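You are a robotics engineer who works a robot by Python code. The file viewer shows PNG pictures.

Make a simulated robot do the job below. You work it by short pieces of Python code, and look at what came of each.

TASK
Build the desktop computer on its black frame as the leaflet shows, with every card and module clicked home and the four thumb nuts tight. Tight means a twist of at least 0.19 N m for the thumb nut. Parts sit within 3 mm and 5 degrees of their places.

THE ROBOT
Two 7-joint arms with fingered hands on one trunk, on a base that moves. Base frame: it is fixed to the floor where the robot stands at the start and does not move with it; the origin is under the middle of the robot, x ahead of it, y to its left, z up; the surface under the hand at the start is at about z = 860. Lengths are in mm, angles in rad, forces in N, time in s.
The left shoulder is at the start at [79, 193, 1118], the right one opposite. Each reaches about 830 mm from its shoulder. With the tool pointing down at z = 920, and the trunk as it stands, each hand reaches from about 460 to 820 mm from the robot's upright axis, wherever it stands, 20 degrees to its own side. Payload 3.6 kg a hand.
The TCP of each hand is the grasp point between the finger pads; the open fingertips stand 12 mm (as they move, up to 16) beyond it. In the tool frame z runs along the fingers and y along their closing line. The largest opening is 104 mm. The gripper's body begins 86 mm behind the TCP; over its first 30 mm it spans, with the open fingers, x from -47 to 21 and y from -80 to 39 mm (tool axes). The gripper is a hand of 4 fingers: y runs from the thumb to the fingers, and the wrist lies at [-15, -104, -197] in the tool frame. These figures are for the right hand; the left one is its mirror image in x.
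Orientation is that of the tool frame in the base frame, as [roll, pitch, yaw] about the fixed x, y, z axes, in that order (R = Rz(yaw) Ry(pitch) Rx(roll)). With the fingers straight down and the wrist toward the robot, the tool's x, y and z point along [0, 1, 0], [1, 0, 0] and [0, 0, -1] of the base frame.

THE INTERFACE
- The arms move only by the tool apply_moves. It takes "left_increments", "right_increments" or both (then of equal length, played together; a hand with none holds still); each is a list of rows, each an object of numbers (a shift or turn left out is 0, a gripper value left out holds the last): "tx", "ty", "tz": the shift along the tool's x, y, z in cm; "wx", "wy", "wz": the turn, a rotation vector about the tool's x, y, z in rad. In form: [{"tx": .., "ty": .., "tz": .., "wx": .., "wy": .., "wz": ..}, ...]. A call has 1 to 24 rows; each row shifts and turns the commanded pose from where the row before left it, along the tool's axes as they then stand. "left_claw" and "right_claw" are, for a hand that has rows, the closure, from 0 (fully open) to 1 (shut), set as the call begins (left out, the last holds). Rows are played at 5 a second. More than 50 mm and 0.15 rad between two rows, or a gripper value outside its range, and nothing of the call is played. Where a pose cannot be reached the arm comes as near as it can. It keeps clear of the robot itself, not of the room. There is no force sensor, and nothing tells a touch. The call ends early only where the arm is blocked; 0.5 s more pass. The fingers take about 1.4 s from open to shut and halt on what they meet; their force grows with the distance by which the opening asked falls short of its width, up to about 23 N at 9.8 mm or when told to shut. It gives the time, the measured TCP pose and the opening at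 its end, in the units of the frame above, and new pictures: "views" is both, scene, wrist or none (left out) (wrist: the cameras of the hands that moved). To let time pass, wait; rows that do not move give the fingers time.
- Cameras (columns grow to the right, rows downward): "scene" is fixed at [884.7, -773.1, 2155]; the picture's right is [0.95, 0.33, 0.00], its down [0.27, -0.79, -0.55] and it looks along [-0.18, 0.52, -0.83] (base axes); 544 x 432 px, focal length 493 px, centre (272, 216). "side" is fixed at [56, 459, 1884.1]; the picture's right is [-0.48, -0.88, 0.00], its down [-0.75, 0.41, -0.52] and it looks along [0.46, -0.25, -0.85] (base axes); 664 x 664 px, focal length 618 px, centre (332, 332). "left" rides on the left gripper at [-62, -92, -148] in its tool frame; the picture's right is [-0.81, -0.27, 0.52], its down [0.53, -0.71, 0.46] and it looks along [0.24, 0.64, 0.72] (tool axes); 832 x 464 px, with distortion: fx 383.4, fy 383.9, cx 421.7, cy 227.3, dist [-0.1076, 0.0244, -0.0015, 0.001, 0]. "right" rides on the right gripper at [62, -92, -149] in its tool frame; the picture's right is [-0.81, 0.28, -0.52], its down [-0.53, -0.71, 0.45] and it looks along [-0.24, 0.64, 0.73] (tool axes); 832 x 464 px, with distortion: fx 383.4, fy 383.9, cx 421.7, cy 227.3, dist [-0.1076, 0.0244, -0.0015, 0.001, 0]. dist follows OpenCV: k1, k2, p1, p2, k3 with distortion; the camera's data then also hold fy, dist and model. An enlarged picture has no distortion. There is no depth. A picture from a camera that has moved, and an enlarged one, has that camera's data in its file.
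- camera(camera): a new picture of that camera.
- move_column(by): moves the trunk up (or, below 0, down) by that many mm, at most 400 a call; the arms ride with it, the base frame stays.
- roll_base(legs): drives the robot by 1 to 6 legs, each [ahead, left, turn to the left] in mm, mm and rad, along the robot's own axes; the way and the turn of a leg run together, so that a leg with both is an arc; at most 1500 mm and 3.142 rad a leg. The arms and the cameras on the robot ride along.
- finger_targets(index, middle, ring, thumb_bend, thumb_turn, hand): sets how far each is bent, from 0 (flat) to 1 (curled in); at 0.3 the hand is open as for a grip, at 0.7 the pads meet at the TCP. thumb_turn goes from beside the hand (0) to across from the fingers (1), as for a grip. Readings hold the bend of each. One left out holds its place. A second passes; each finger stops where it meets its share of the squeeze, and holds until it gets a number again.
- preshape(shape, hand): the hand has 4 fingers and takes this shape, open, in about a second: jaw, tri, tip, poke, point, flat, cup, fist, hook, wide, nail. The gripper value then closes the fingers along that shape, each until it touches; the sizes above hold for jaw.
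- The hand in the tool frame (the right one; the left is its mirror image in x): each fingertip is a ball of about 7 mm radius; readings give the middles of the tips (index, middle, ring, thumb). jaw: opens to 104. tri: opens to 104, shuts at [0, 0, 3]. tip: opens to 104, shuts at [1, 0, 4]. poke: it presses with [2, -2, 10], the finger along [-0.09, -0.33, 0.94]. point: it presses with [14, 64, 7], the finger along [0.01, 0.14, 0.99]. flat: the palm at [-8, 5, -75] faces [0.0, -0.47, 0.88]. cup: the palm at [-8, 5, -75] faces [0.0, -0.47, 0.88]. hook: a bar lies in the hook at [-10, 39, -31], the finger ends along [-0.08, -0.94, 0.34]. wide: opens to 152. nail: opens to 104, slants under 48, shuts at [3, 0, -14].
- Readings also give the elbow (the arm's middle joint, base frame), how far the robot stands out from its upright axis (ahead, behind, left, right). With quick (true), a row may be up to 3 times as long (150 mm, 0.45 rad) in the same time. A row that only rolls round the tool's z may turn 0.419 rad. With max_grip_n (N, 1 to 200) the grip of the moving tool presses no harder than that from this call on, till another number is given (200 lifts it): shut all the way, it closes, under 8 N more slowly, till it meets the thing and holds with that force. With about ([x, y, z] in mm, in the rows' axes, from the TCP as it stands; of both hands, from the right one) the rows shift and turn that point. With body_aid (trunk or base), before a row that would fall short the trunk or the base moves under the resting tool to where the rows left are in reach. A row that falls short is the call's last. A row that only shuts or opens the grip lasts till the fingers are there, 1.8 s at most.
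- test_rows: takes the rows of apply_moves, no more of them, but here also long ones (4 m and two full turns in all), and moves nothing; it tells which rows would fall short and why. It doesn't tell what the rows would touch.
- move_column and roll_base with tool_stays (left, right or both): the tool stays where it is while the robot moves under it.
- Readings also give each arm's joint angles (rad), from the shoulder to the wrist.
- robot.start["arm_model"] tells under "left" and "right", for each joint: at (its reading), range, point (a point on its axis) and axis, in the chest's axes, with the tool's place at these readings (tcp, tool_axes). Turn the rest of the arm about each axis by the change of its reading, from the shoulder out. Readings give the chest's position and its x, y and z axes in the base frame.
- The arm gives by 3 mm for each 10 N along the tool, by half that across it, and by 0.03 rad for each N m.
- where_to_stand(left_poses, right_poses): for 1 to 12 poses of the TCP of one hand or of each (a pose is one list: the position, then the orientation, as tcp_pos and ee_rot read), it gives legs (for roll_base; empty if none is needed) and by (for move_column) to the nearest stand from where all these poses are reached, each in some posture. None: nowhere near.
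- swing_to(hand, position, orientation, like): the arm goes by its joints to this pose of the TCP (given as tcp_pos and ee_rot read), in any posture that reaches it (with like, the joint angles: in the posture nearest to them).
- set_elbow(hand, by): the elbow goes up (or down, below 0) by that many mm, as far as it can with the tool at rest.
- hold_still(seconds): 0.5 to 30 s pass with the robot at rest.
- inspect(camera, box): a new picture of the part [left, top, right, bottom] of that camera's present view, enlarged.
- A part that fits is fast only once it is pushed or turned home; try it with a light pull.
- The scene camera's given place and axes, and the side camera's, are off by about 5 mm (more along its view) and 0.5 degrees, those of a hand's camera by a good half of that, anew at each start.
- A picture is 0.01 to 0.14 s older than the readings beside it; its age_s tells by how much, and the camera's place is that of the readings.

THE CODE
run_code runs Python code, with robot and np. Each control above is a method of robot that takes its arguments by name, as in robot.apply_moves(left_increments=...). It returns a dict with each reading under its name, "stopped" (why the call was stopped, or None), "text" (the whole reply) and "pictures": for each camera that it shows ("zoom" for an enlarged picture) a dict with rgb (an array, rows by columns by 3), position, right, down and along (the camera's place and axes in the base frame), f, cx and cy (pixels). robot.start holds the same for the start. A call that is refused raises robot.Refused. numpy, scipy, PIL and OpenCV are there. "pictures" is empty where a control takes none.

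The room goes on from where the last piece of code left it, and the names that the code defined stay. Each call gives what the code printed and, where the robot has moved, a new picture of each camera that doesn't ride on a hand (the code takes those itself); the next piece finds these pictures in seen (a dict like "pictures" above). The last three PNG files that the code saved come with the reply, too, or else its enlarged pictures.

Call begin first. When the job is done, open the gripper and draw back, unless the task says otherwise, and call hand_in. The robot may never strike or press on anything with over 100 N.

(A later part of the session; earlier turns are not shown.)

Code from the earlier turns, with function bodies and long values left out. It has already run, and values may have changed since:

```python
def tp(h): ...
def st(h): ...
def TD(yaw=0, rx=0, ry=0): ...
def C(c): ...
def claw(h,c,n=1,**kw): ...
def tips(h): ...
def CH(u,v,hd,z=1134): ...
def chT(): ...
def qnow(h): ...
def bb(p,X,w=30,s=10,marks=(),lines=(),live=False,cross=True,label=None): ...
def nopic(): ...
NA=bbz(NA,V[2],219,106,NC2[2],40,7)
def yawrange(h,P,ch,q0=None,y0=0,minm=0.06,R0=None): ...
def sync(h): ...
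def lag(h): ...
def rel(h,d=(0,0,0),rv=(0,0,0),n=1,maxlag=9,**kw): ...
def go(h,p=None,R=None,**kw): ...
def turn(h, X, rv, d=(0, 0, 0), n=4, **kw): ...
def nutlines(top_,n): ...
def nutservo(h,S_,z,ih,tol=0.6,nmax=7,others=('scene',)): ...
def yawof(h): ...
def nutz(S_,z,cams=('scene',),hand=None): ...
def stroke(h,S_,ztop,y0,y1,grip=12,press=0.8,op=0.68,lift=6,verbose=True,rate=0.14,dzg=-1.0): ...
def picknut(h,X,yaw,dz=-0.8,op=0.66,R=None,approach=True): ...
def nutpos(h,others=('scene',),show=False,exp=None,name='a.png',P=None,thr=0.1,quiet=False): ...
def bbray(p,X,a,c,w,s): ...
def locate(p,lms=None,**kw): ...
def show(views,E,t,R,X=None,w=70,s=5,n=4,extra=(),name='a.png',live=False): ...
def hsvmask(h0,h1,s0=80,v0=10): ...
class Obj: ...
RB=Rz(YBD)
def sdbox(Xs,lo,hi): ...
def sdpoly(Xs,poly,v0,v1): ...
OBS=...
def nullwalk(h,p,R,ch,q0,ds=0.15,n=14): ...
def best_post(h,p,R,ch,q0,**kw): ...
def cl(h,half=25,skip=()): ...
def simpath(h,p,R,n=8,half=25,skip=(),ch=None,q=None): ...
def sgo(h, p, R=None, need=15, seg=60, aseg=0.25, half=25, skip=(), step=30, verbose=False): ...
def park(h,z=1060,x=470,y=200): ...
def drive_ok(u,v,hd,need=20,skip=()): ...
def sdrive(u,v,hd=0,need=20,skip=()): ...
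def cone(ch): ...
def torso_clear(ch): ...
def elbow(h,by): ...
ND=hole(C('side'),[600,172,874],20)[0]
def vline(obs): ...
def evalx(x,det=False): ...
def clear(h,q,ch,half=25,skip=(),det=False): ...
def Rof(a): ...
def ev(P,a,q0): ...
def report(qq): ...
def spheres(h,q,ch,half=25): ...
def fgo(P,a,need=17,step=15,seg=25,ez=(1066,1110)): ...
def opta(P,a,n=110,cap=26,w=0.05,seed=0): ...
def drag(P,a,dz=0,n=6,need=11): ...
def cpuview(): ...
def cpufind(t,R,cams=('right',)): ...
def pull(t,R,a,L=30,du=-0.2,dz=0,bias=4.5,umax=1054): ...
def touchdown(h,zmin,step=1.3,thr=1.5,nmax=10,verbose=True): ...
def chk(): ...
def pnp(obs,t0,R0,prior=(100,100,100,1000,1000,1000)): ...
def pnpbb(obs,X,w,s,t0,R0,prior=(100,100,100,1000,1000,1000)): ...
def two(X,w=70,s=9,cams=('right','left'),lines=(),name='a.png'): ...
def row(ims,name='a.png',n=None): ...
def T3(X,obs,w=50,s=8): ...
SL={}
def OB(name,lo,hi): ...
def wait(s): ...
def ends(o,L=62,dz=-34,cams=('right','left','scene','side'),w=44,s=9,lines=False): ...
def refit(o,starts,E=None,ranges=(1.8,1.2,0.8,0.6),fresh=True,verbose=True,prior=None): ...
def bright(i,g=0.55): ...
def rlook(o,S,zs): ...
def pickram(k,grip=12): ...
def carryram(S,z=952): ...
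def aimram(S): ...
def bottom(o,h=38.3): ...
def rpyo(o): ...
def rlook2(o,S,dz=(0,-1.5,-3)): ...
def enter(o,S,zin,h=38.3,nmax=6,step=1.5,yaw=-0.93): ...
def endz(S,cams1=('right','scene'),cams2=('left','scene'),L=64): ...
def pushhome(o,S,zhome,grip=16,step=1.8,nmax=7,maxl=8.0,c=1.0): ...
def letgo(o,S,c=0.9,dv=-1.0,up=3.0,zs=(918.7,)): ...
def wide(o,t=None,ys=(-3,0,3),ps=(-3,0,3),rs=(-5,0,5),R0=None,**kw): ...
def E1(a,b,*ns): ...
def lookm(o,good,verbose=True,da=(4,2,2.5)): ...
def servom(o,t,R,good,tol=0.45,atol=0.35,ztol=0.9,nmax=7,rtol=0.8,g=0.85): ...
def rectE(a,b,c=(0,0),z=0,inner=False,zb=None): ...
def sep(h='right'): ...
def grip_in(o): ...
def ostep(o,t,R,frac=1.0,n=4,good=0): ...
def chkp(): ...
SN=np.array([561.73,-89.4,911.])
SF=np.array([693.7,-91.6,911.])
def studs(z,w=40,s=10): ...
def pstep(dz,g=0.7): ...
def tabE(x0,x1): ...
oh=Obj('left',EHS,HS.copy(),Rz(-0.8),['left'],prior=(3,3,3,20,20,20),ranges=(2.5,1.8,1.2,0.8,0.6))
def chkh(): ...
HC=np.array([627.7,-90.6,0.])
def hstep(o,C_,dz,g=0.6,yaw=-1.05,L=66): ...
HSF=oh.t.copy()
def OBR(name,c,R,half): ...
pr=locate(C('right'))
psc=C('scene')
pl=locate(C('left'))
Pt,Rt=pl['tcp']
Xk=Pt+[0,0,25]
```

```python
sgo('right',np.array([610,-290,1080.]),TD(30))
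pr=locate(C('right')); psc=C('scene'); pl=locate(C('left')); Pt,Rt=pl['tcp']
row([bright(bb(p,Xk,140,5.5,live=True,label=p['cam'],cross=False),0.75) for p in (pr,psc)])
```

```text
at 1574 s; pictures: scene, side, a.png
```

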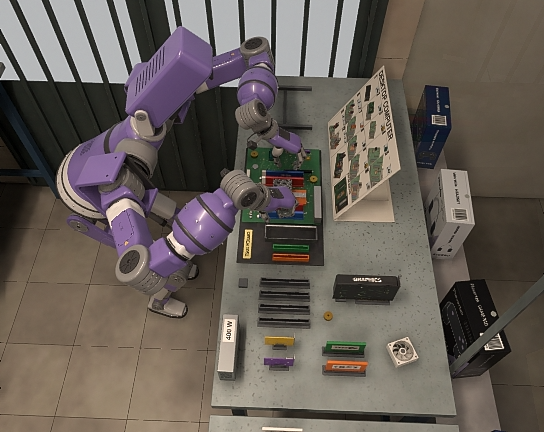

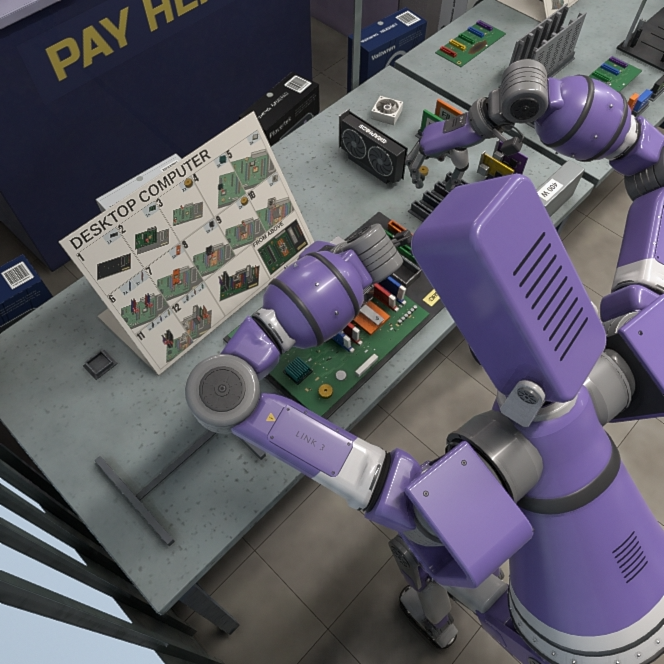

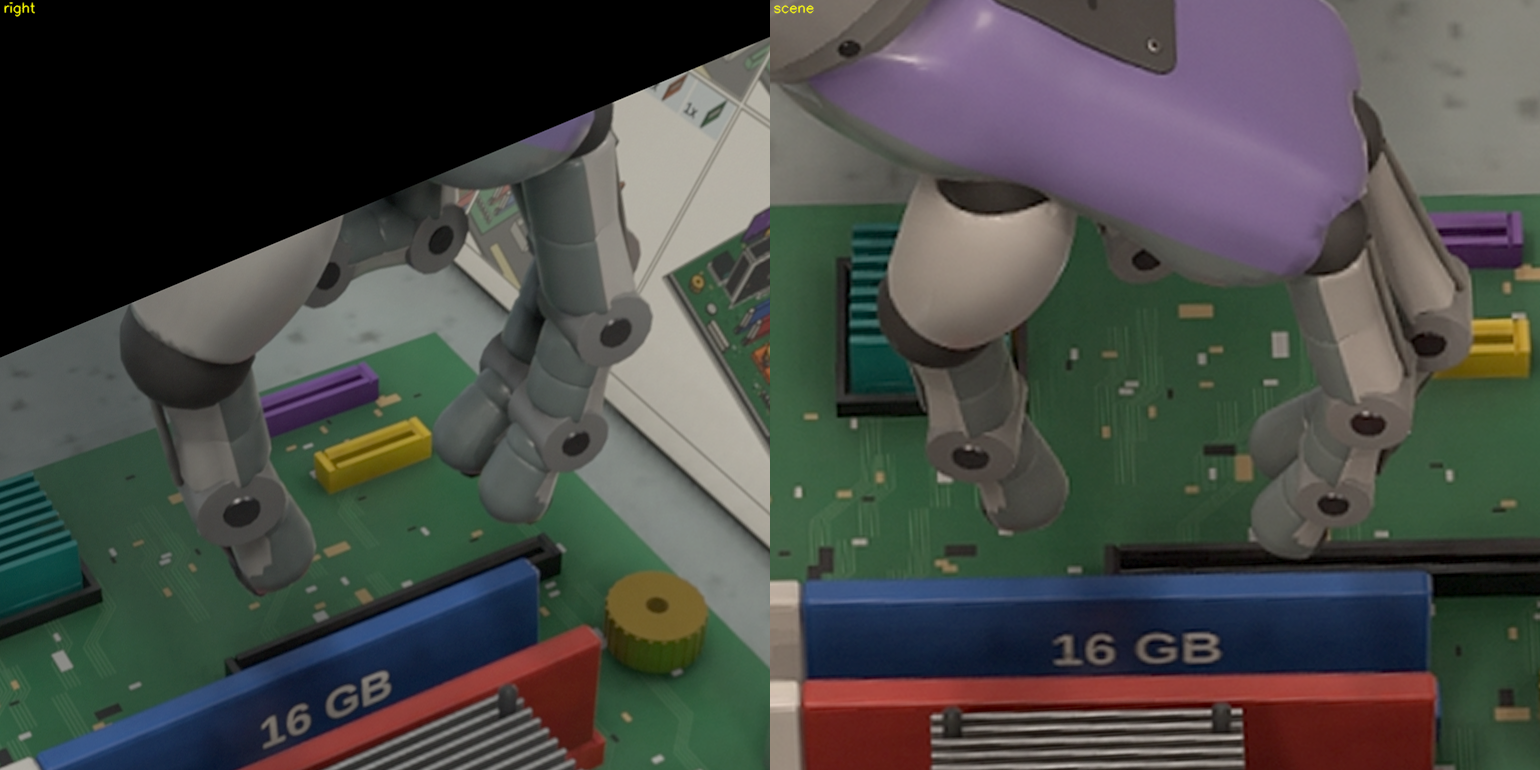

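```python
J={'thIP':[(pr,(241,511)),(psc,(201,457))],'iDIP':[(pr,(576,443)),(psc,(564,504))],'iPIP':[(pr,(616,333)),(psc,(598,423))],'thMCP':[(pr,(186,345)),(psc,(173,300))],
'rDIP':[(pr,(322,275)),(psc,(376,260))],'thTip':[(pr,(275,548)),(psc,(255,487))],'mTip':[(pr,(468,437)),(psc,(515,440))],'iTip':[(pr,(515,487)),(psc,(518,523))]}
for k,v in J.items():
    P,e=T3(Xk,v,140,5.5); print(k,np.round((P-Pt)@Rt,1),e)
for k,p,px,x in (('mPIP',psc,(659,343),0.),('mPIP',psc,(659,343),2.),('rPIP',pr,(441,240),15.)):
    o_,d_=bbray(p,Xk,*px,140,5.5); o_=(o_-Pt)@Rt; d_=d_@Rt; print(k,np.round(o_+d_*(x-o_[0])/d_[0],1))
nopic()
```

```text
thIP [ -7.6 -33.3 -15.7] [0.14, 0.14]
iDIP [-16.5  32.4  -9. ] [0.02, 0.02]
iPIP [-18.4  38.2 -33.7] [0.07, 0.07]
thMCP [  2.2 -37.1 -47.7] [0.32, 0.32]
rDIP [ 20.1  -0.3 -37.1] [0.52, 0.52]
thTip [  0.3 -23.5   3.6] [0.29, 0.29]
mTip [ 9.4 25.   4.1] [0.46, 0.46]
iTip [-9.2 24.4  4.3] [0.47, 0.47]
mPIP [  0.   50.4 -33.7]
mPIP [  2.   50.5 -31.4]
rPIP [ 15.   22.  -40.4]
at 1574 s; pictures: none, as the robot has not moved
```

```python
def handpts(dy=0,h='left'):
    # dy: change of each tip's distance from centre relative to the 0.68 opening
    S_=[]
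    def cap(a,b,r1,r2,n=6):
        for t in np.linspace(0,1,n): S_.append((*(np.array(a)*(1-t)+np.array(b)*t),r1*(1-t)+r2*t))
    def disc(c,r,hw):
        for s in (-1,1):
            for a in np.linspace(0,2*np.pi,12,endpoint=False): S_.append((c[0]+s*(hw-1),c[1]+(r-1)*np.cos(a),c[2]+(r-1)*np.sin(a),1.0))
    tt=(0.3,-24-dy,3.5); ti=(0.8,-33.3-0.85*dy,-15.7); tm=(2.2,-37.1-0.5*dy,-47.7)
    cap(tt,ti,8,8.5); cap(ti,tm,8.5,10.5); S_.append((*tm,12)); disc(ti,8.2,8.3)
    for t,d,p,m in (((-9.5,24+dy,4.2),(-9.8,32.4+0.9*dy,-9),(-10.8,38.2+0.6*dy,-33.7),(-16,30,-75)),((9.5,24+dy,4.1),(9,38.5+0.9*dy,-8),(8.5,50.4+0.6*dy,-32.5),(6,35,-80))):
        cap(t,d,7.5,7.5); cap(d,p,7.5,8); cap(p,m,8,9); disc(d,7,6.8); disc(p,7.7,7.6)
    cap((26.5,0,-37),(24,22,-36),7.5,7.7); disc((26.5,0,-37),7,6.8); disc((24,22,-36),7.7,7.6)
    A=np.array(S_)
    if h=='right': A[:,0]*=-1
    return A
FINE={'block':(HSF+[0,0,19.7],(28.8,28.8,19.7)),'io':(np.array([738.3,-122,895.]),(10,60,16.3))}
for k,s in SL.items(): FINE[k]=(np.array([s[0]-0.4,s[1]+0.3,903.7]),(66.5,3.5,15))
for i,(a,b) in enumerate(((1,1),(1,-1),(-1,1),(-1,-1))): FINE['pin%d'%i]=(HSF+RB@np.array([25*a,25*b,42.4]),(2,2,3))
def fine(P,R,dy=0,h='left',obs=None):
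    A=handpts(dy,h); X=P+A[:,:3]@R.T; out=(99,None)
    for k,(c,hf) in (obs or FINE).items():
        hf=np.array(hf,float); d=(sdbox((X-c)@RB,-hf,hf)-A[:,3]).min()
        if d<out[0]: out=(round(float(d),1),k)
    return out
for nm,S_ in (('near',SN),('far',SF)):
    P=np.array([S_[0],S_[1],917.3])
    for dy in (-2,-7):
        print(nm,dy,' '.join('%d:%.0f'%(y,fine(P,TD(y),dy)[0]) for y in range(-170,61,10)))
    for b in ((135,-10,-9),(135,-60,-20),(120,-100,-25),(160,-120,-40)):
        ch=CH(*b,1100); s_,q=best_post('left',P,TD(-80),ch,qnow('left'),skip=('hsink','cool','board','ramL','ramR'))
        print('   ',b,round(s_),None if q is None else yawrange('left',P,ch,q0=q,y0=-80))
```

```text
near -2 -170:-4 -160:-3 -150:-2 -140:1 -130:5 -120:8 -110:4 -100:5 -90:6 -80:3 -70:3 -60:0 -50:-6 -40:-11 -30:-12 -20:-13 -10:-13 0:-12 10:-11 20:-10 30:-6 40:-4 50:-1 60:2
near -7 -170:-1 -160:-0 -150:2 -140:4 -130:8 -120:9 -110:7 -100:6 -90:6 -80:3 -70:3 -60:0 -50:-5 -40:-8 -30:-11 -20:-11 -10:-11 0:-11 10:-9 20:-7 30:-3 40:-2 50:1 60:3
    (135, -10, -9) 66 [-240, 70]
    (135, -60, -20) 66 [-270, -70]
    (120, -100, -25) 66 [-270, -70]
    (160, -120, -40) -999 None
far -2 -170:-11 -160:-9 -150:-5 -140:-3 -130:-0 -120:3 -110:4 -100:5 -90:7 -80:10 -70:9 -60:7 -50:4 -40:2 -30:-0 -20:-2 -10:-4 0:-4 10:-4 20:-3 30:-1 40:2 50:6 60:8
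far -7 -170:-8 -160:-7 -150:-3 -140:-1 -130:2 -120:4 -110:8 -100:9 -90:11 -80:14 -70:11 -60:9 -50:7 -40:5 -30:3 -20:1 -10:-0 0:-1 10:-1 20:0 30:2 40:5 50:8 60:9
    (135, -10, -9) 66 [-160, 90]
    (135, -60, -20) 66 [-180, 100]
    (120, -100, -25) 66 [-180, 90]
    (160, -120, -40) 66 [-180, -30]
at 1574 s; pictures: none, as the robot has not moved
```

```python
sgo('right',np.array([600,-300,1010.]),TD(30))
claw('left',0.66)
sgo('left',np.array([ND[0],ND[1],985.]),TD(-15)); sgo('left',np.array([ND[0],ND[1],915.]),TD(-15),need=5,skip=('board',))
r=picknut('left',ND,-15); print(r if not isinstance(r,dict) else r.keys()); st('left'); print(sep('left'))
r=nutpos('left',others=('scene',),show=True); print(r)
```

```text
seen [599.4 171.7 874. ] 0.34 113
[[-8.6, 15.3, 4.0], [8.9, 16.5, 4.2], [0.0, -17.7, 3.2]]
None
left uvz [600.6 171.1 897.8] rpy [  0.1  -0.1 -15. ] w 17.0 q [ 2.09  1.48 -1.44  2.45  1.09 -1.21  0.96] elb [ 353.  458. 1078.]
32.0
nut [602.18 171.14 897.35] [0.07, 0.07] in hand [ 0.4  1.6 -0.3] lag [ 0.4 -0.2  0.2]
(array([602.18, 171.14, 897.35]), array([ 0.449,  1.65 , -0.338]))
at 1586 s; pictures: scene, side, a.png
```

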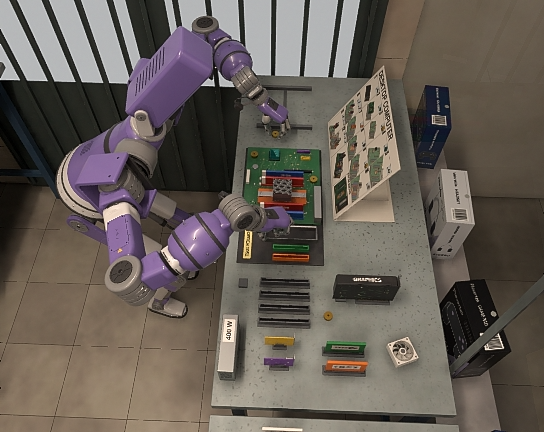

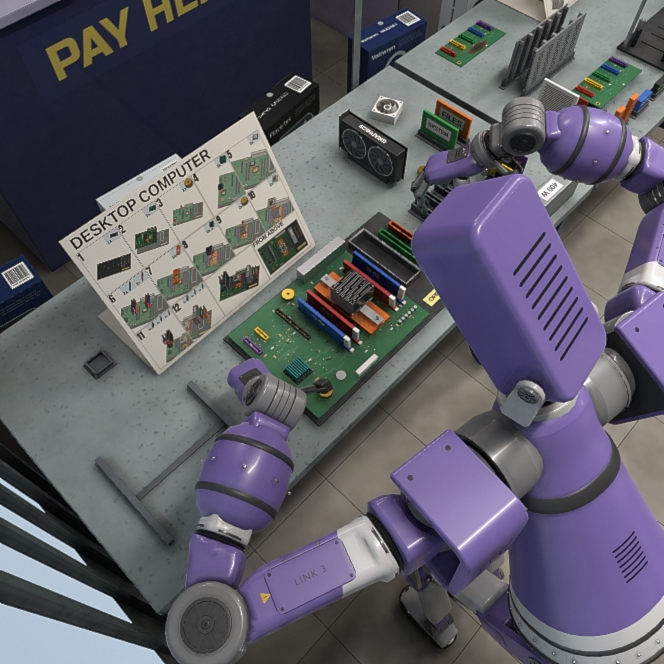

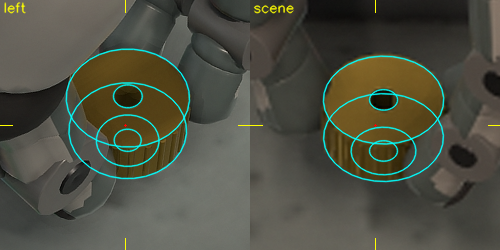

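```python
ih=r[1]
sgo('right',np.array([490,-250,1040.]),TD(28)); st('right')
sgo('left',np.array([590,160,975.]),TD(-30)); sgo('left',np.array([560,30,975.]),TD(-80)); 
sgo('left',np.array([SN[0],SN[1]+1.6,975.]),TD(-85)); 
print(fine(np.array([SN[0],SN[1]+1.6,940.]),TD(-85),-7))
go('left',np.array([SN[0],SN[1]+1.6,935.]),TD(-85),step=12); st('left'); print(sep('left'))
row([bright(i,0.8) for i in two(np.array([SN[0],SN[1],925.]),w=70,s=6,cams=('left','right','scene','side'))])
```

```text
right uvz [ 491.8 -247.9 1039.1] rpy [-0.1 -0.1 27.6] w 36.3 q [ 2.59  1.3  -1.39  2.35  1.78 -1.32  0.49] elb [ 237. -518. 1129.]
(17.5, 'block')
left uvz [560.8 -87.8 935.2] rpy [ -0.3  -0.3 -84.9] w 17.6 q [ 2.11  0.7  -1.37  2.08  1.59 -1.09  0.07] elb [ 530.  303. 1082.]
30.9
at 1598 s; pictures: scene, side, a.png
```

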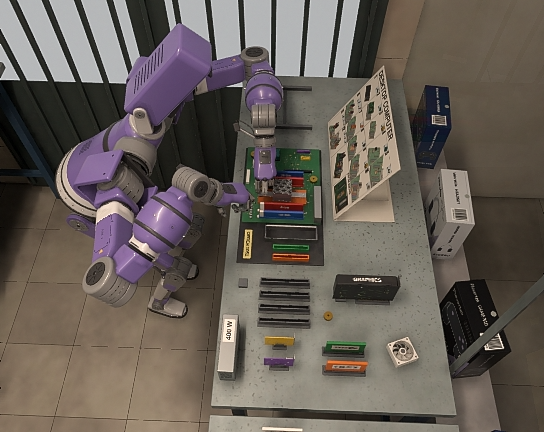

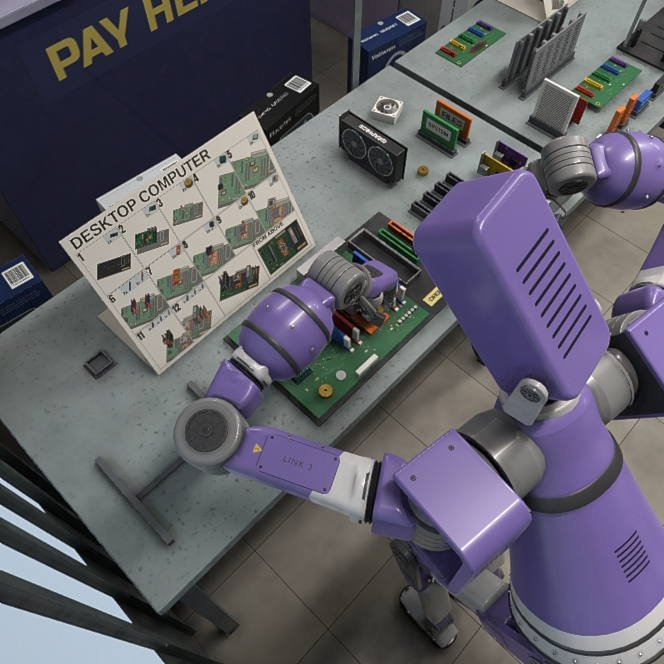

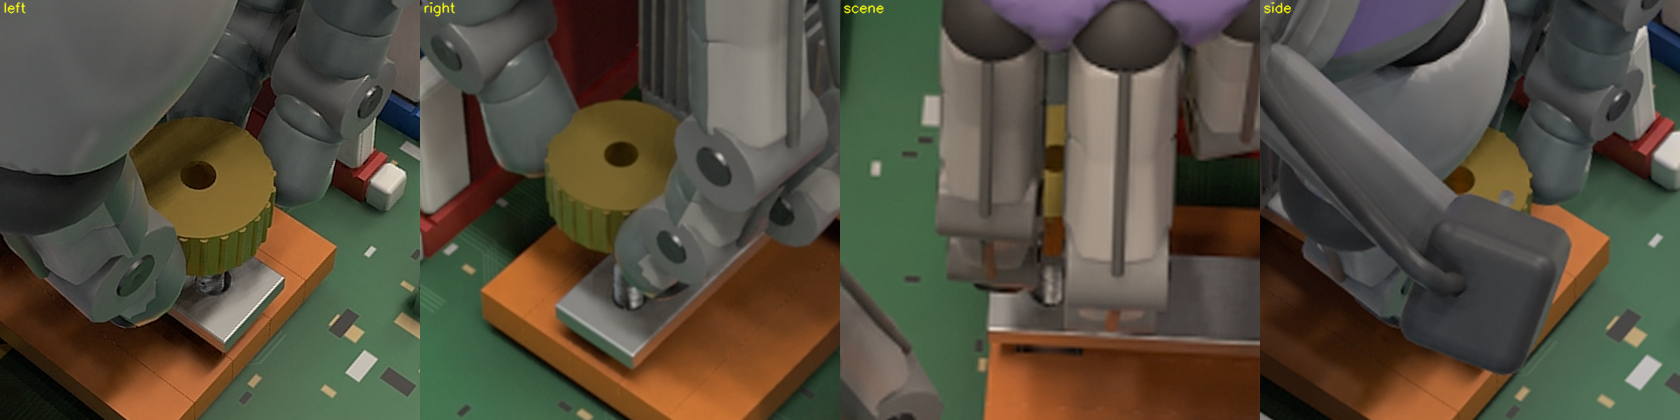

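```python
r=nutpos('left',others=('right',),exp=ih); print(r); ih=r[1]
r=nutservo('left',SN,928.5,ih,tol=0.5,others=('right',)); print(r)
r=nutpos('left',others=('right',),exp=ih)
ims=[]
for c in ('left','right'):
    p=locate(C(c)); ims.append(bright(bb(p,r[0]+[0,0,-8],50,11,live=True,cross=False,lines=nutlines(r[0],np.array([0,0,1.]))),0.8))
row(ims)
```

```text
nut [562.15 -87.09 936.51] [0.04, 0.04] in hand [ 1.   0.8 -0.7] lag [0. 0. 0.]
(array([562.15, -87.09, 936.51]), array([ 0.972,  0.822, -0.727]))
nut [562.17 -87.1  936.53] [0.03, 0.03] in hand [ 1.   0.9 -0.7] lag [0. 0. 0.]
nut [562.63 -87.48 931.3 ] [0.01, 0.01] in hand [ 0.6  0.5 -0.9] lag [1.4 0.7 1.3]
nut [561.69 -88.3  928.47] [0.11, 0.11] in hand [ 0.6  0.4 -1.1] lag [ 1.6  0.8 -0.3]
nut [561.81 -89.13 928.27] [0.02, 0.02] in hand [ 0.7  0.6 -0.8] lag [ 0.3  1.2 -0.1]
(array([561.81, -89.13, 928.27]), array([ 0.664,  0.59 , -0.804]))
nut [561.8  -89.13 928.25] [0.02, 0.02] in hand [ 0.6  0.6 -0.8] lag [ 0.3  1.2 -0.1]
at 1601 s; pictures: scene, side, a.png
```

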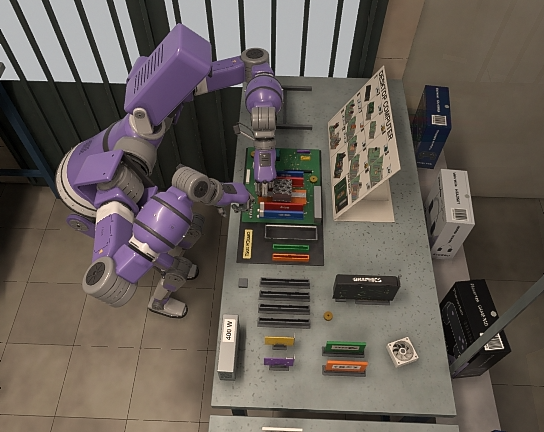

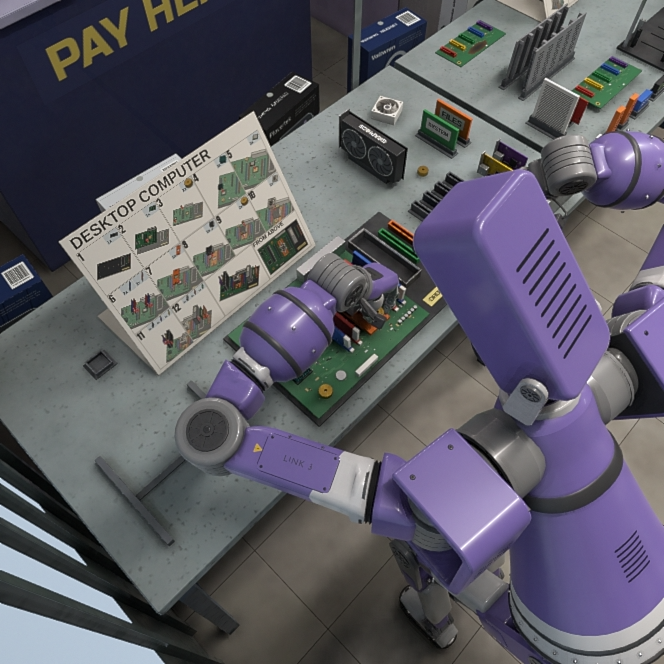

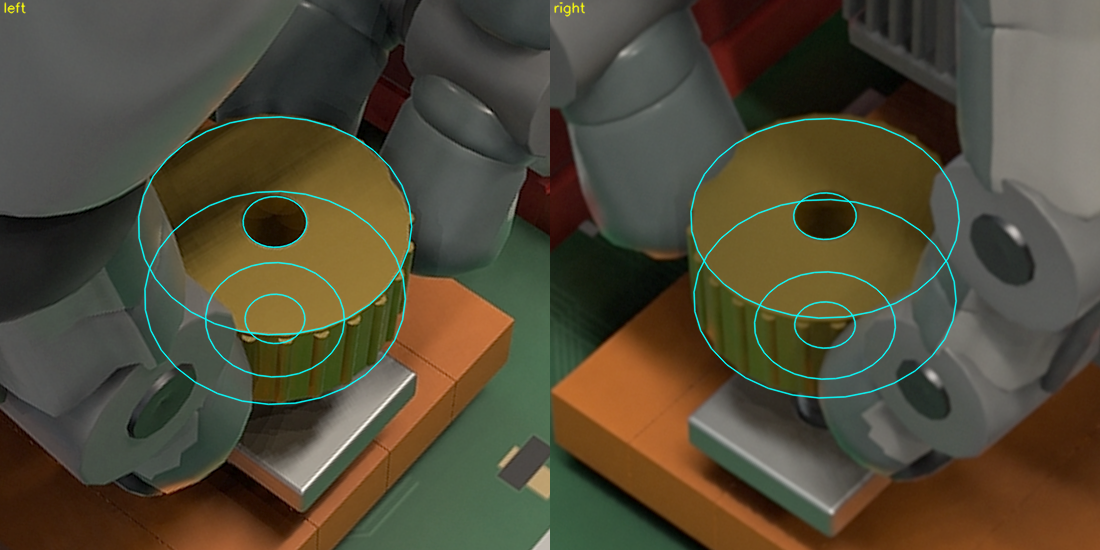

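```python
def nutlower(h,S_,ih,others,P,nmax=6,zstop=919.5):
    sync(h)
    for i in range(nmax):
        e=np.clip(0.4*(S_[:2]-P[:2]),-0.6,0.6); rel(h,(e[0],e[1],-1.8),n=2)
        r=nutpos(h,others=others,exp=ih); P=r[0]; ih=r[1]
        if lag(h)[2]>2.0 or P[2]<zstop: break
    return P,ih
P,ih=nutlower('left',SN,r[1],('right',),r[0])
row([bright(i,0.8) for i in two(np.array([SN[0],SN[1],914.]),w=56,s=9,cams=('left','right'))])
```

```text
nut [561.31 -88.98 926.55] [0.03, 0.03] in hand [ 1.   0.8 -0.6] lag [-0.1  2.2  0.3]
nut [562.2  -90.02 924.34] [0.02, 0.02] in hand [ 1.1  0.9 -0.3] lag [ 1.2 -0.1  0.7]
nut [562.11 -90.07 923.42] [0.06, 0.06] in hand [ 1.1  1.  -0.1] lag [0.7 0.1 1.3]
nut [561.56 -89.3  921.2 ] [0.02, 0.02] in hand [ 1.1  0.7 -0.2] lag [-0.4  0.5  0.9]
nut [561.56 -89.27 921.2 ] [0.03, 0.03] in hand [ 1.   0.9 -0.5] lag [-0.4  0.7  2.4]
at 1604 s; pictures: scene, side, a.png
```

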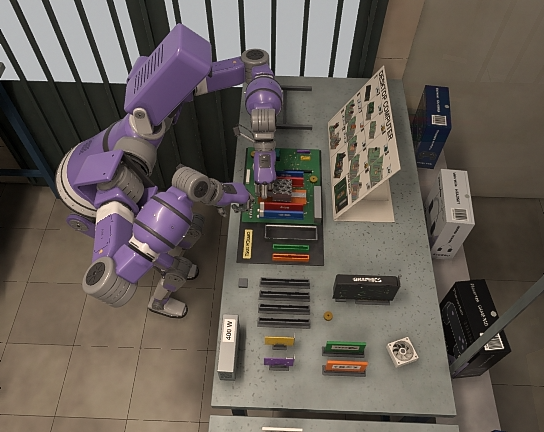

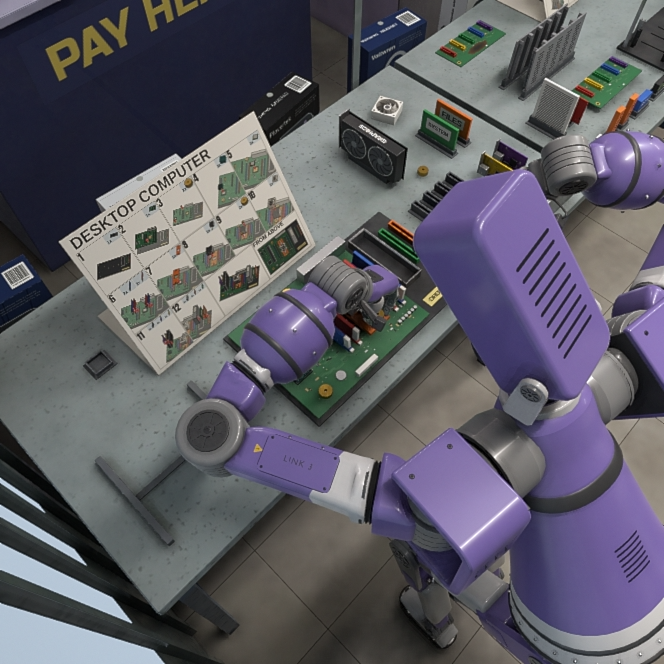

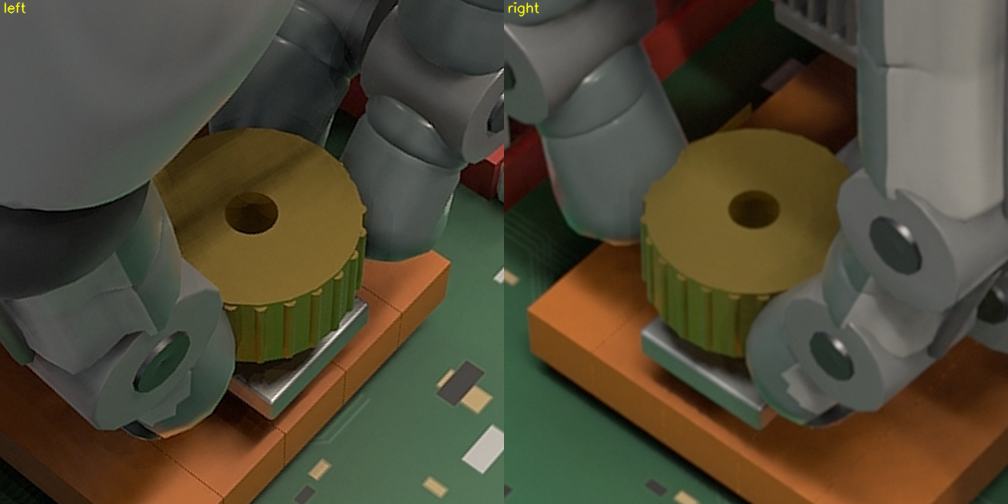

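```python
SK=('hsink','cool','board','ramL','ramR')
Pn=np.array([SN[0],SN[1],920.4])
for y in (-66,-138): print(y, simpath('left',Pn,TD(y),skip=SK))
SN3=np.array([561.65,-89.35,911.])
rel('left',(0,0,1.2),n=1)
turn('left',np.array([SN3[0],SN3[1],918.]),np.radians([0,0,-50]),n=7); st('left'); print(lag('left'),sep('left'))
claw('left',0.70,n=3); print(nutz(SN3,921,cams=('left','right')))
stroke('left',SN3,921.1,-67,-137,op=0.70); st('left'); print(nutz(SN3,921,cams=('left','right')))
row([bright(i,0.8) for i in two(np.array([SN[0],SN[1],922.]),w=110,s=5,cams=('left','right','scene'))])
```

```text
-66 ([(69.99519256367932, 'table', 27, np.float64(3.2993570816221464e-13), np.float64(0.40972670008248224)), (69.90861810067042, 'table', 27, np.float64(3.604352520442451e-13), np.float64(0.39364794463640074)), (69.8224515079371, 'table', 27, np.float64(1.540514167566427e-13), np.float64(0.3780630422576525)), (69.73675228635841, 'table', 27, np.float64(5.432030106606665e-13), np.float64(0.3630014916324078)), (69.65157913373719, 'table', 27, np.float64(1.5736494316375354e-13), np.float64(0.3484928936129732)), (69.5669898439346, 'table', 27, np.float64(2.970294020710343e-13), np.float64(0.33456684685691274)), (69.48304120756802, 'table', 27, np.float64(2.612216864945662e-13), np.float64(0.32125282647415565)), (69.39978891442695, 'table', 27, np.float64(4.017008824718357e-13), np.float64(0.3085800453854306))], array([ 2.093,  0.696, -1.397,  2.205,  1.282, -1.148,  0.567]))
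-138 ([(70.0037328658915, 'table', 27, np.float64(3.8345931608142803e-13), np.float64(0.4742137239104274)), (69.92251924251889, 'table', 27, np.float64(3.0166551846095814e-13), np.float64(0.5246349998166968)), (69.83887019366216, 'table', 27, np.float64(1.5937684891095318e-13), np.float64(0.576884230256705)), (69.75321461774206, 'table', 27, np.float64(5.716906678726507e-13), np.float64(0.6303371489303093)), (69.66600821427812, 'table', 27, np.float64(3.331905952624147e-13), np.float64(0.6843903358019929)), (69.57772739712641, 'table', 27, np.float64(3.960072760184071e-13), np.float64(0.6694502996818474)), (69.48886293103362, 'table', 27, np.float64(2.814614807652608e-13), np.float64(0.6007450592352388)), (69.3999133765119, 'table', 27, np.float64(2.2089415875392404e-13), np.float64(0.5313456324702042))], array([ 2.015,  0.478, -1.29 ,  1.669,  2.031, -1.476, -1.046]))
left uvz [560.4 -89.5 921.5] rpy [  -0.2   -0.3 -135.1] w 17.5 q [ 2.03  0.49 -1.31  1.69  2.04 -1.44 -1.  ] elb [ 549.  241. 1061.]
[-0.099 -0.842  2.002] 32.0
[920.81, None]
off [ 0.  -0.8  0. ] lag [-0.4 -0.4 -0.1] dyaw -0.0 tips0 [[-8.8, 16.5, 4.1], [9.0, 16.4, 4.4], [0.3, -16.8, 2.7]] tips1 [[-10.5, 14.9, 4.0], [9.4, 16.4, 2.8], [1.1, -15.6, 3.0]]
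left uvz [562.2 -88.7 918.6] rpy [  -0.2   -0.1 -137.1] w 31.8 q [ 2.05  0.48 -1.34  1.66  2.06 -1.44 -1.05] elb [ 550.  238. 1065.]
[921.19, None]
at 1615 s; pictures: scene, side, a.png
```

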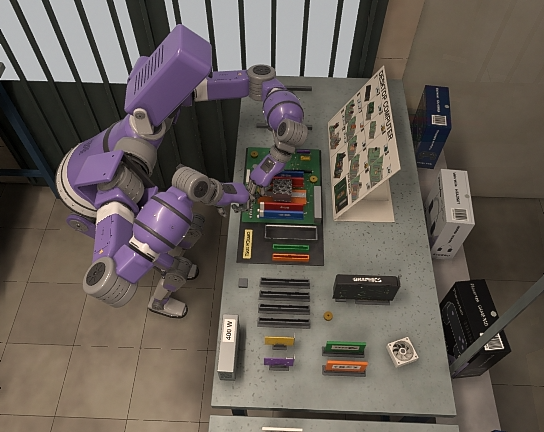

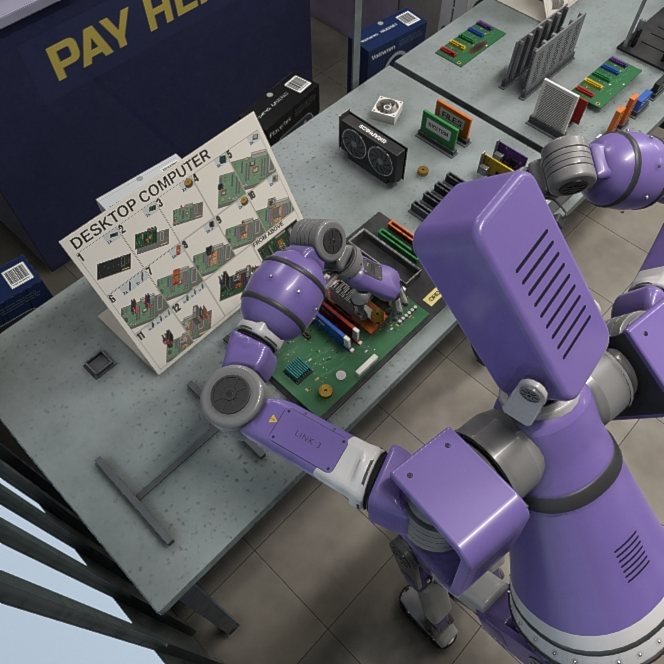

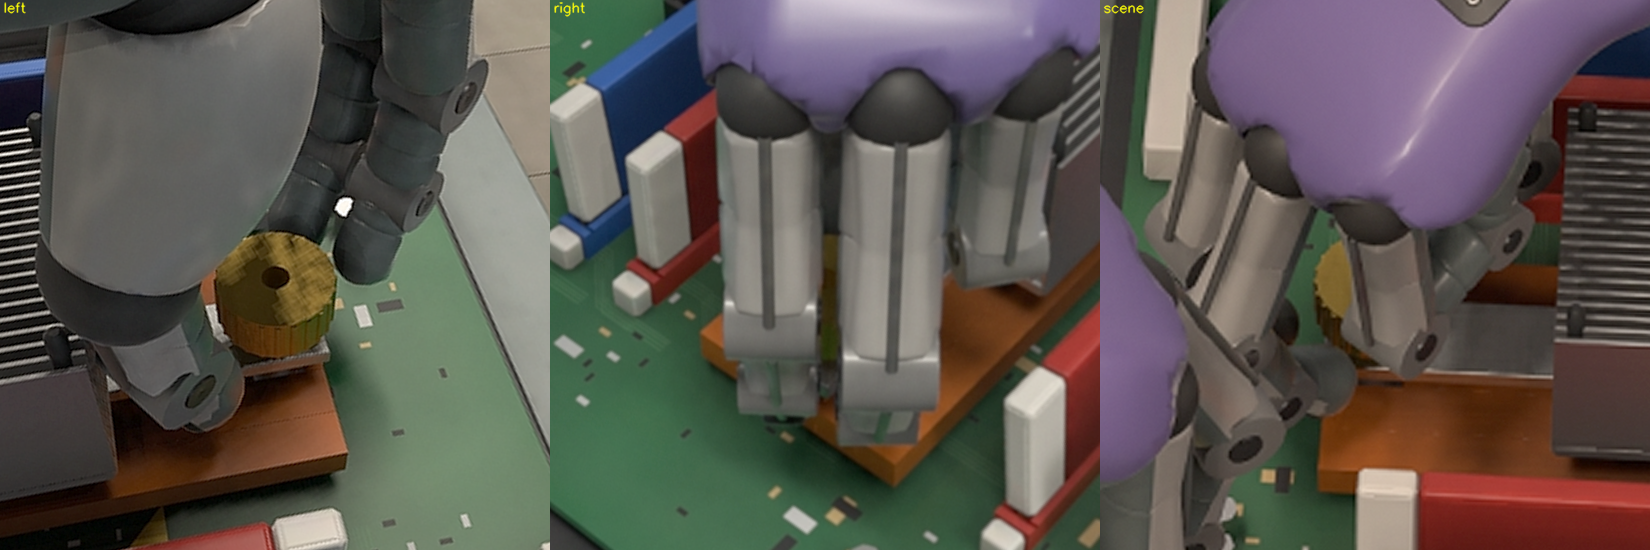

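```python
zt=920.95; hist=[]
for i in range(7):
    stroke('left',SN3,zt,-67,-137,op=0.70,verbose=False); z=nutz(SN3,zt,cams=('left',)); hist.append(z[0]); zt-=0.155
    print(i,z,np.round(lag('left'),1),round(yawof('left'),1))
row([bright(i,0.8) for i in two(np.array([SN[0],SN[1],915.]),w=70,s=7,cams=('left','scene'))])
```

```text
0 [920.61] [ 0.7 -1.  -1. ] -137.3
1 [920.3] [-1.6  1.7  1.4] -137.0
2 [920.29] [-0.   0.1  0.4] -136.8
3 [920.1] [-1.6  2.1  0.7] -136.7
4 [919.97] [ 0.4  1.7 -0.5] -136.8
5 [920.19] [0.1 0.7 1.2] -137.1
6 [920.17] [-0.3  0.6  0.3] -137.0
at 1676 s; pictures: scene, side, a.png
```

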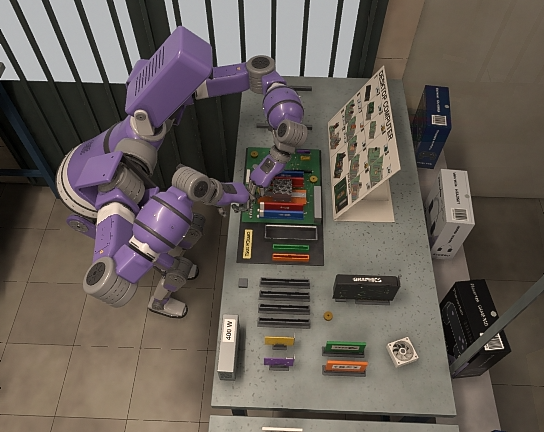

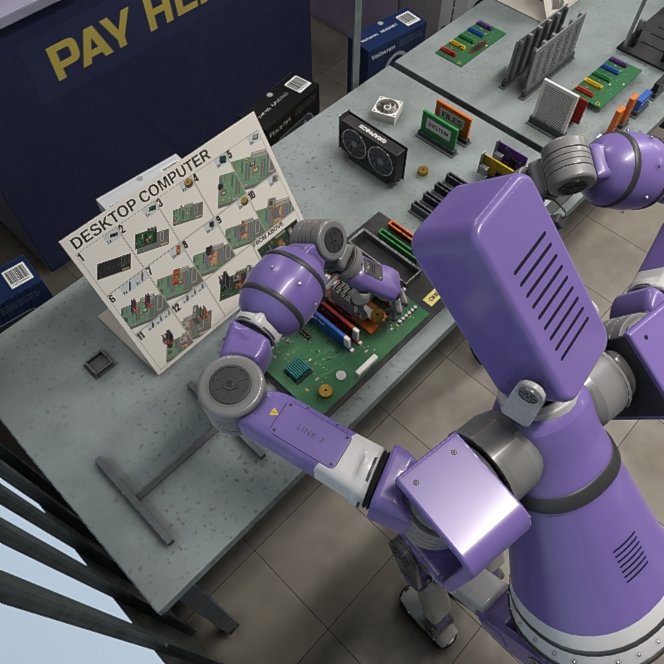

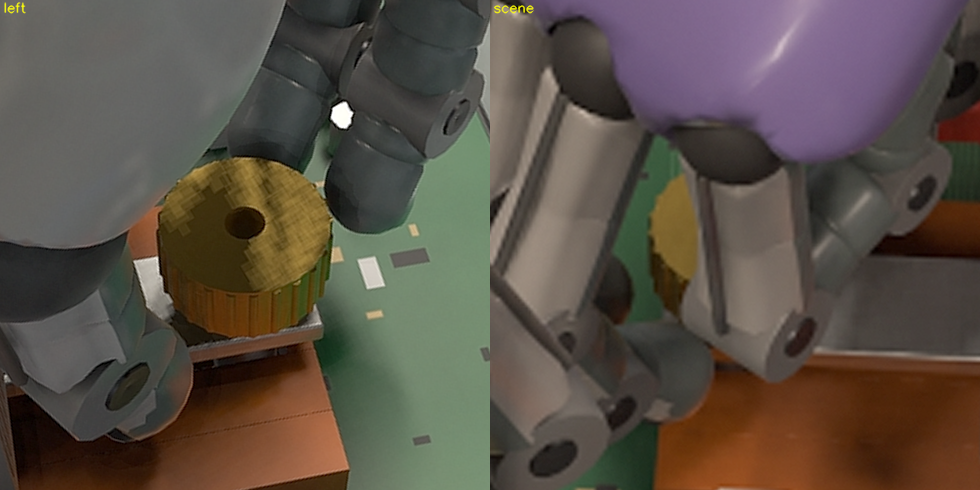

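```python
for i in range(7):
    stroke('left',SN3,zt,-67,-137,op=0.70,verbose=False); z=nutz(SN3,zt,cams=('left',)); hist.append(z[0]); zt-=0.155
    print(i,z,np.round(lag('left'),1),round(yawof('left'),1))
def leave(h,S_,z=975):
    p,R=tp(h); go(h,np.array([S_[0],S_[1],p[2]+10]),R,step=6); go(h,np.array([S_[0],S_[1],z]),R,step=20)
leave('left',SN3)
sgo('left',np.array([560,60,1010.]),TD(-70))
print(nutz(SN3,zt,cams=('left','right','scene','side')))
refit(oh,[(HSF,RB)])
studs(912,w=44,s=9)
```

```text
0 [919.67] [ 0.2 -0.4  0.8] -137.2
1 [919.59] [ 0.3 -0.6  0.6] -137.2
2 [919.31] [-1.2  1.  -1.5] -137.0
3 [918.91] [0.3 1.1 0.4] -136.6
4 [919.22] [0.7 1.1 0.1] -136.9
5 [918.67] [ 0.5 -0.7  0.3] -137.2
6 [918.7] [0.  1.  1.1] -137.3
[918.65, 918.72, 918.71, 918.4]
refit [627.27 -90.51 903.67] [ 0.66 -0.24 -1.02] 1270 lag [0. 0. 0.]
at 1743 s; pictures: scene, side, a.png
```

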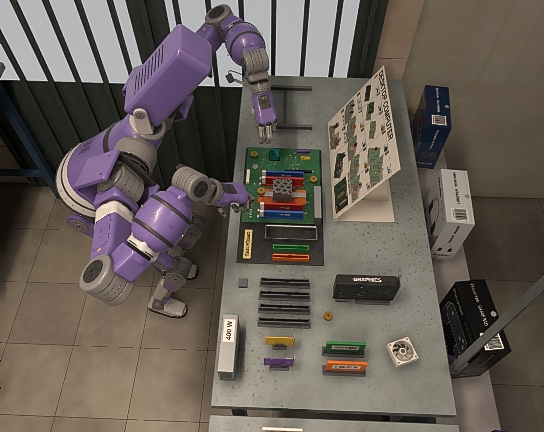

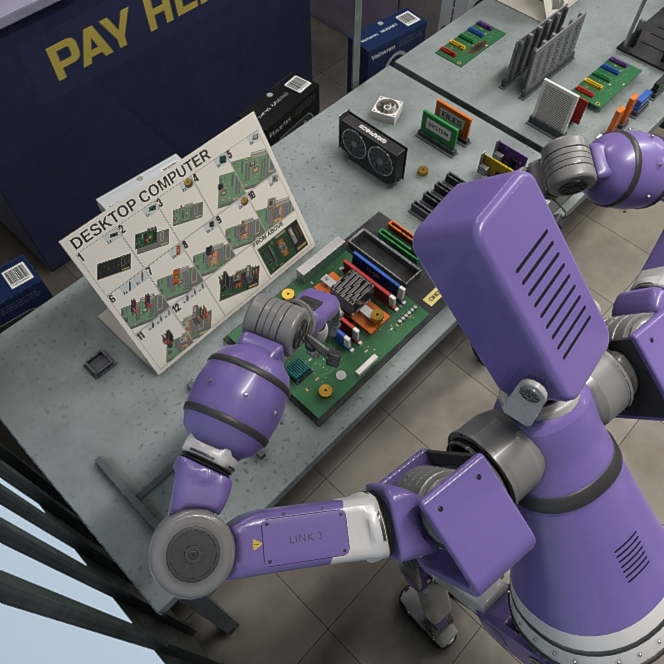

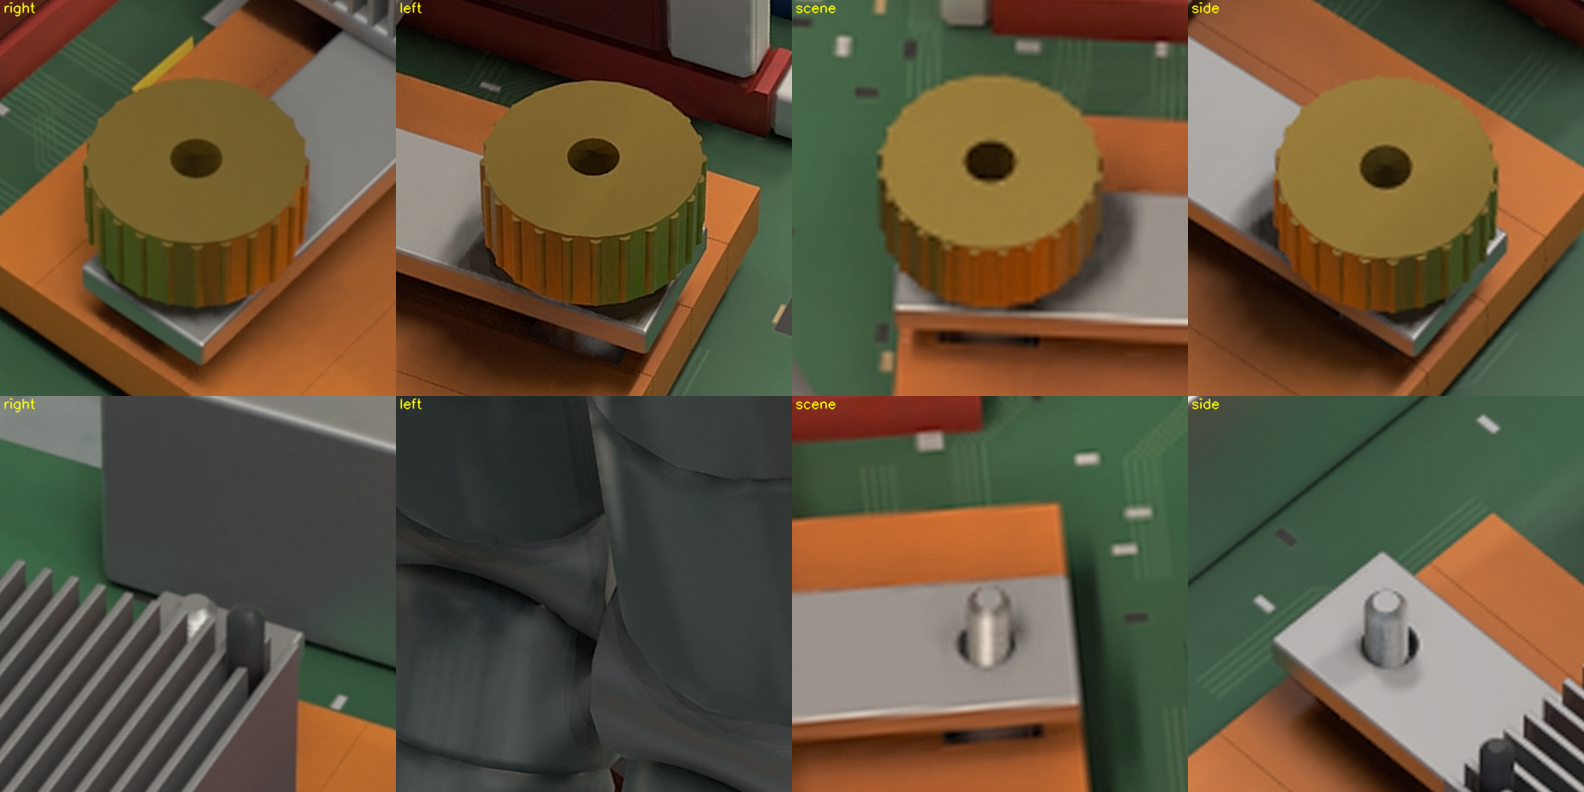

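```python
P=np.array([SF[0],SF[1],920.4])
print(' '.join('%d:%.0f'%(y,fine(P,TD(y),-1,'right')[0]) for y in range(-130,21,10)))
print(yawrange('right',P,chT(),y0=-40))
claw('right',0.66,max_grip_n=200)
sgo('right',np.array([640,-400,1020.]),TD(-10)); sgo('right',np.array([NA[0],NA[1],1010.]),TD(-35))
sgo('right',np.array([NA[0],NA[1],915.]),TD(-35),need=10); print(cl('right'))
picknut('right',NA,-35); st('right'); print(sep('right'))
r=nutpos('right',others=('scene',),show=True); print(r)
```

```text
-130:-5 -120:2 -110:6 -100:5 -90:7 -80:6 -70:6 -60:8 -50:4 -40:1 -30:-2 -20:-4 -10:-4 0:-5 10:-4 20:-3
[-100, 130]
(30, 'gpu', 22)
seen [ 758.  -480.6  874. ] 0.21 0
[[9.1, 17.5, 3.8], [-9.3, 17.2, 3.2], [0.2, -20.0, 3.3]]
right uvz [ 758.4 -480.7  896.5] rpy [ -0.3  -0.3 -35. ] w 17.5 q [ 2.22  0.85 -1.66  1.23  1.11 -1.13  0.94] elb [ 378. -464. 1097.]
31.2
nut None None in hand None lag [ 1.3 -0.3  1.2]
(None, None)
at 1759 s; pictures: scene, side, a.png
```

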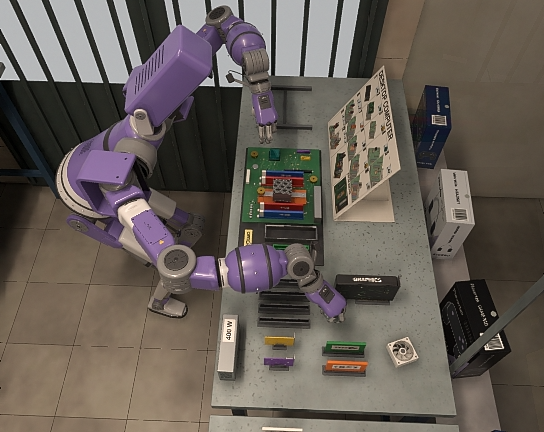

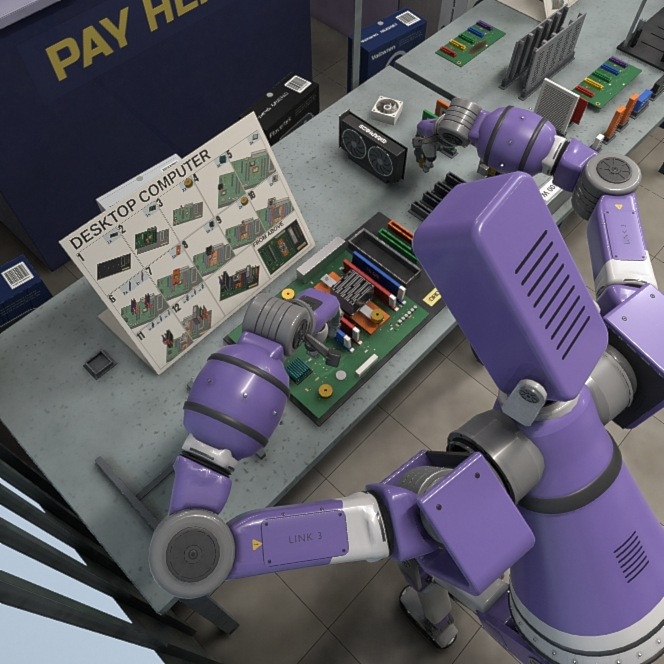

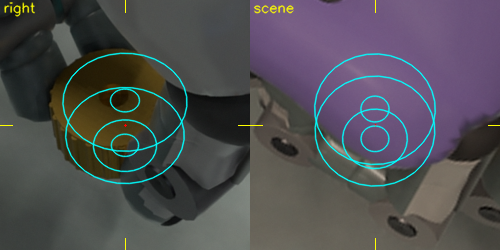

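```python
P=tp('right')[0]; print(tips('right'))
row([bright(i,0.6) for i in two(P+[0,0,-5],w=56,s=9,cams=('right','side','scene'))])
```

```text
[[  8.   16.    4.2]
 [ -8.6  14.9   4.2]
 [-24.8  -7.1 -62.7]
 [  1.  -15.8   3.2]]
at 1759 s; pictures: a.png
```

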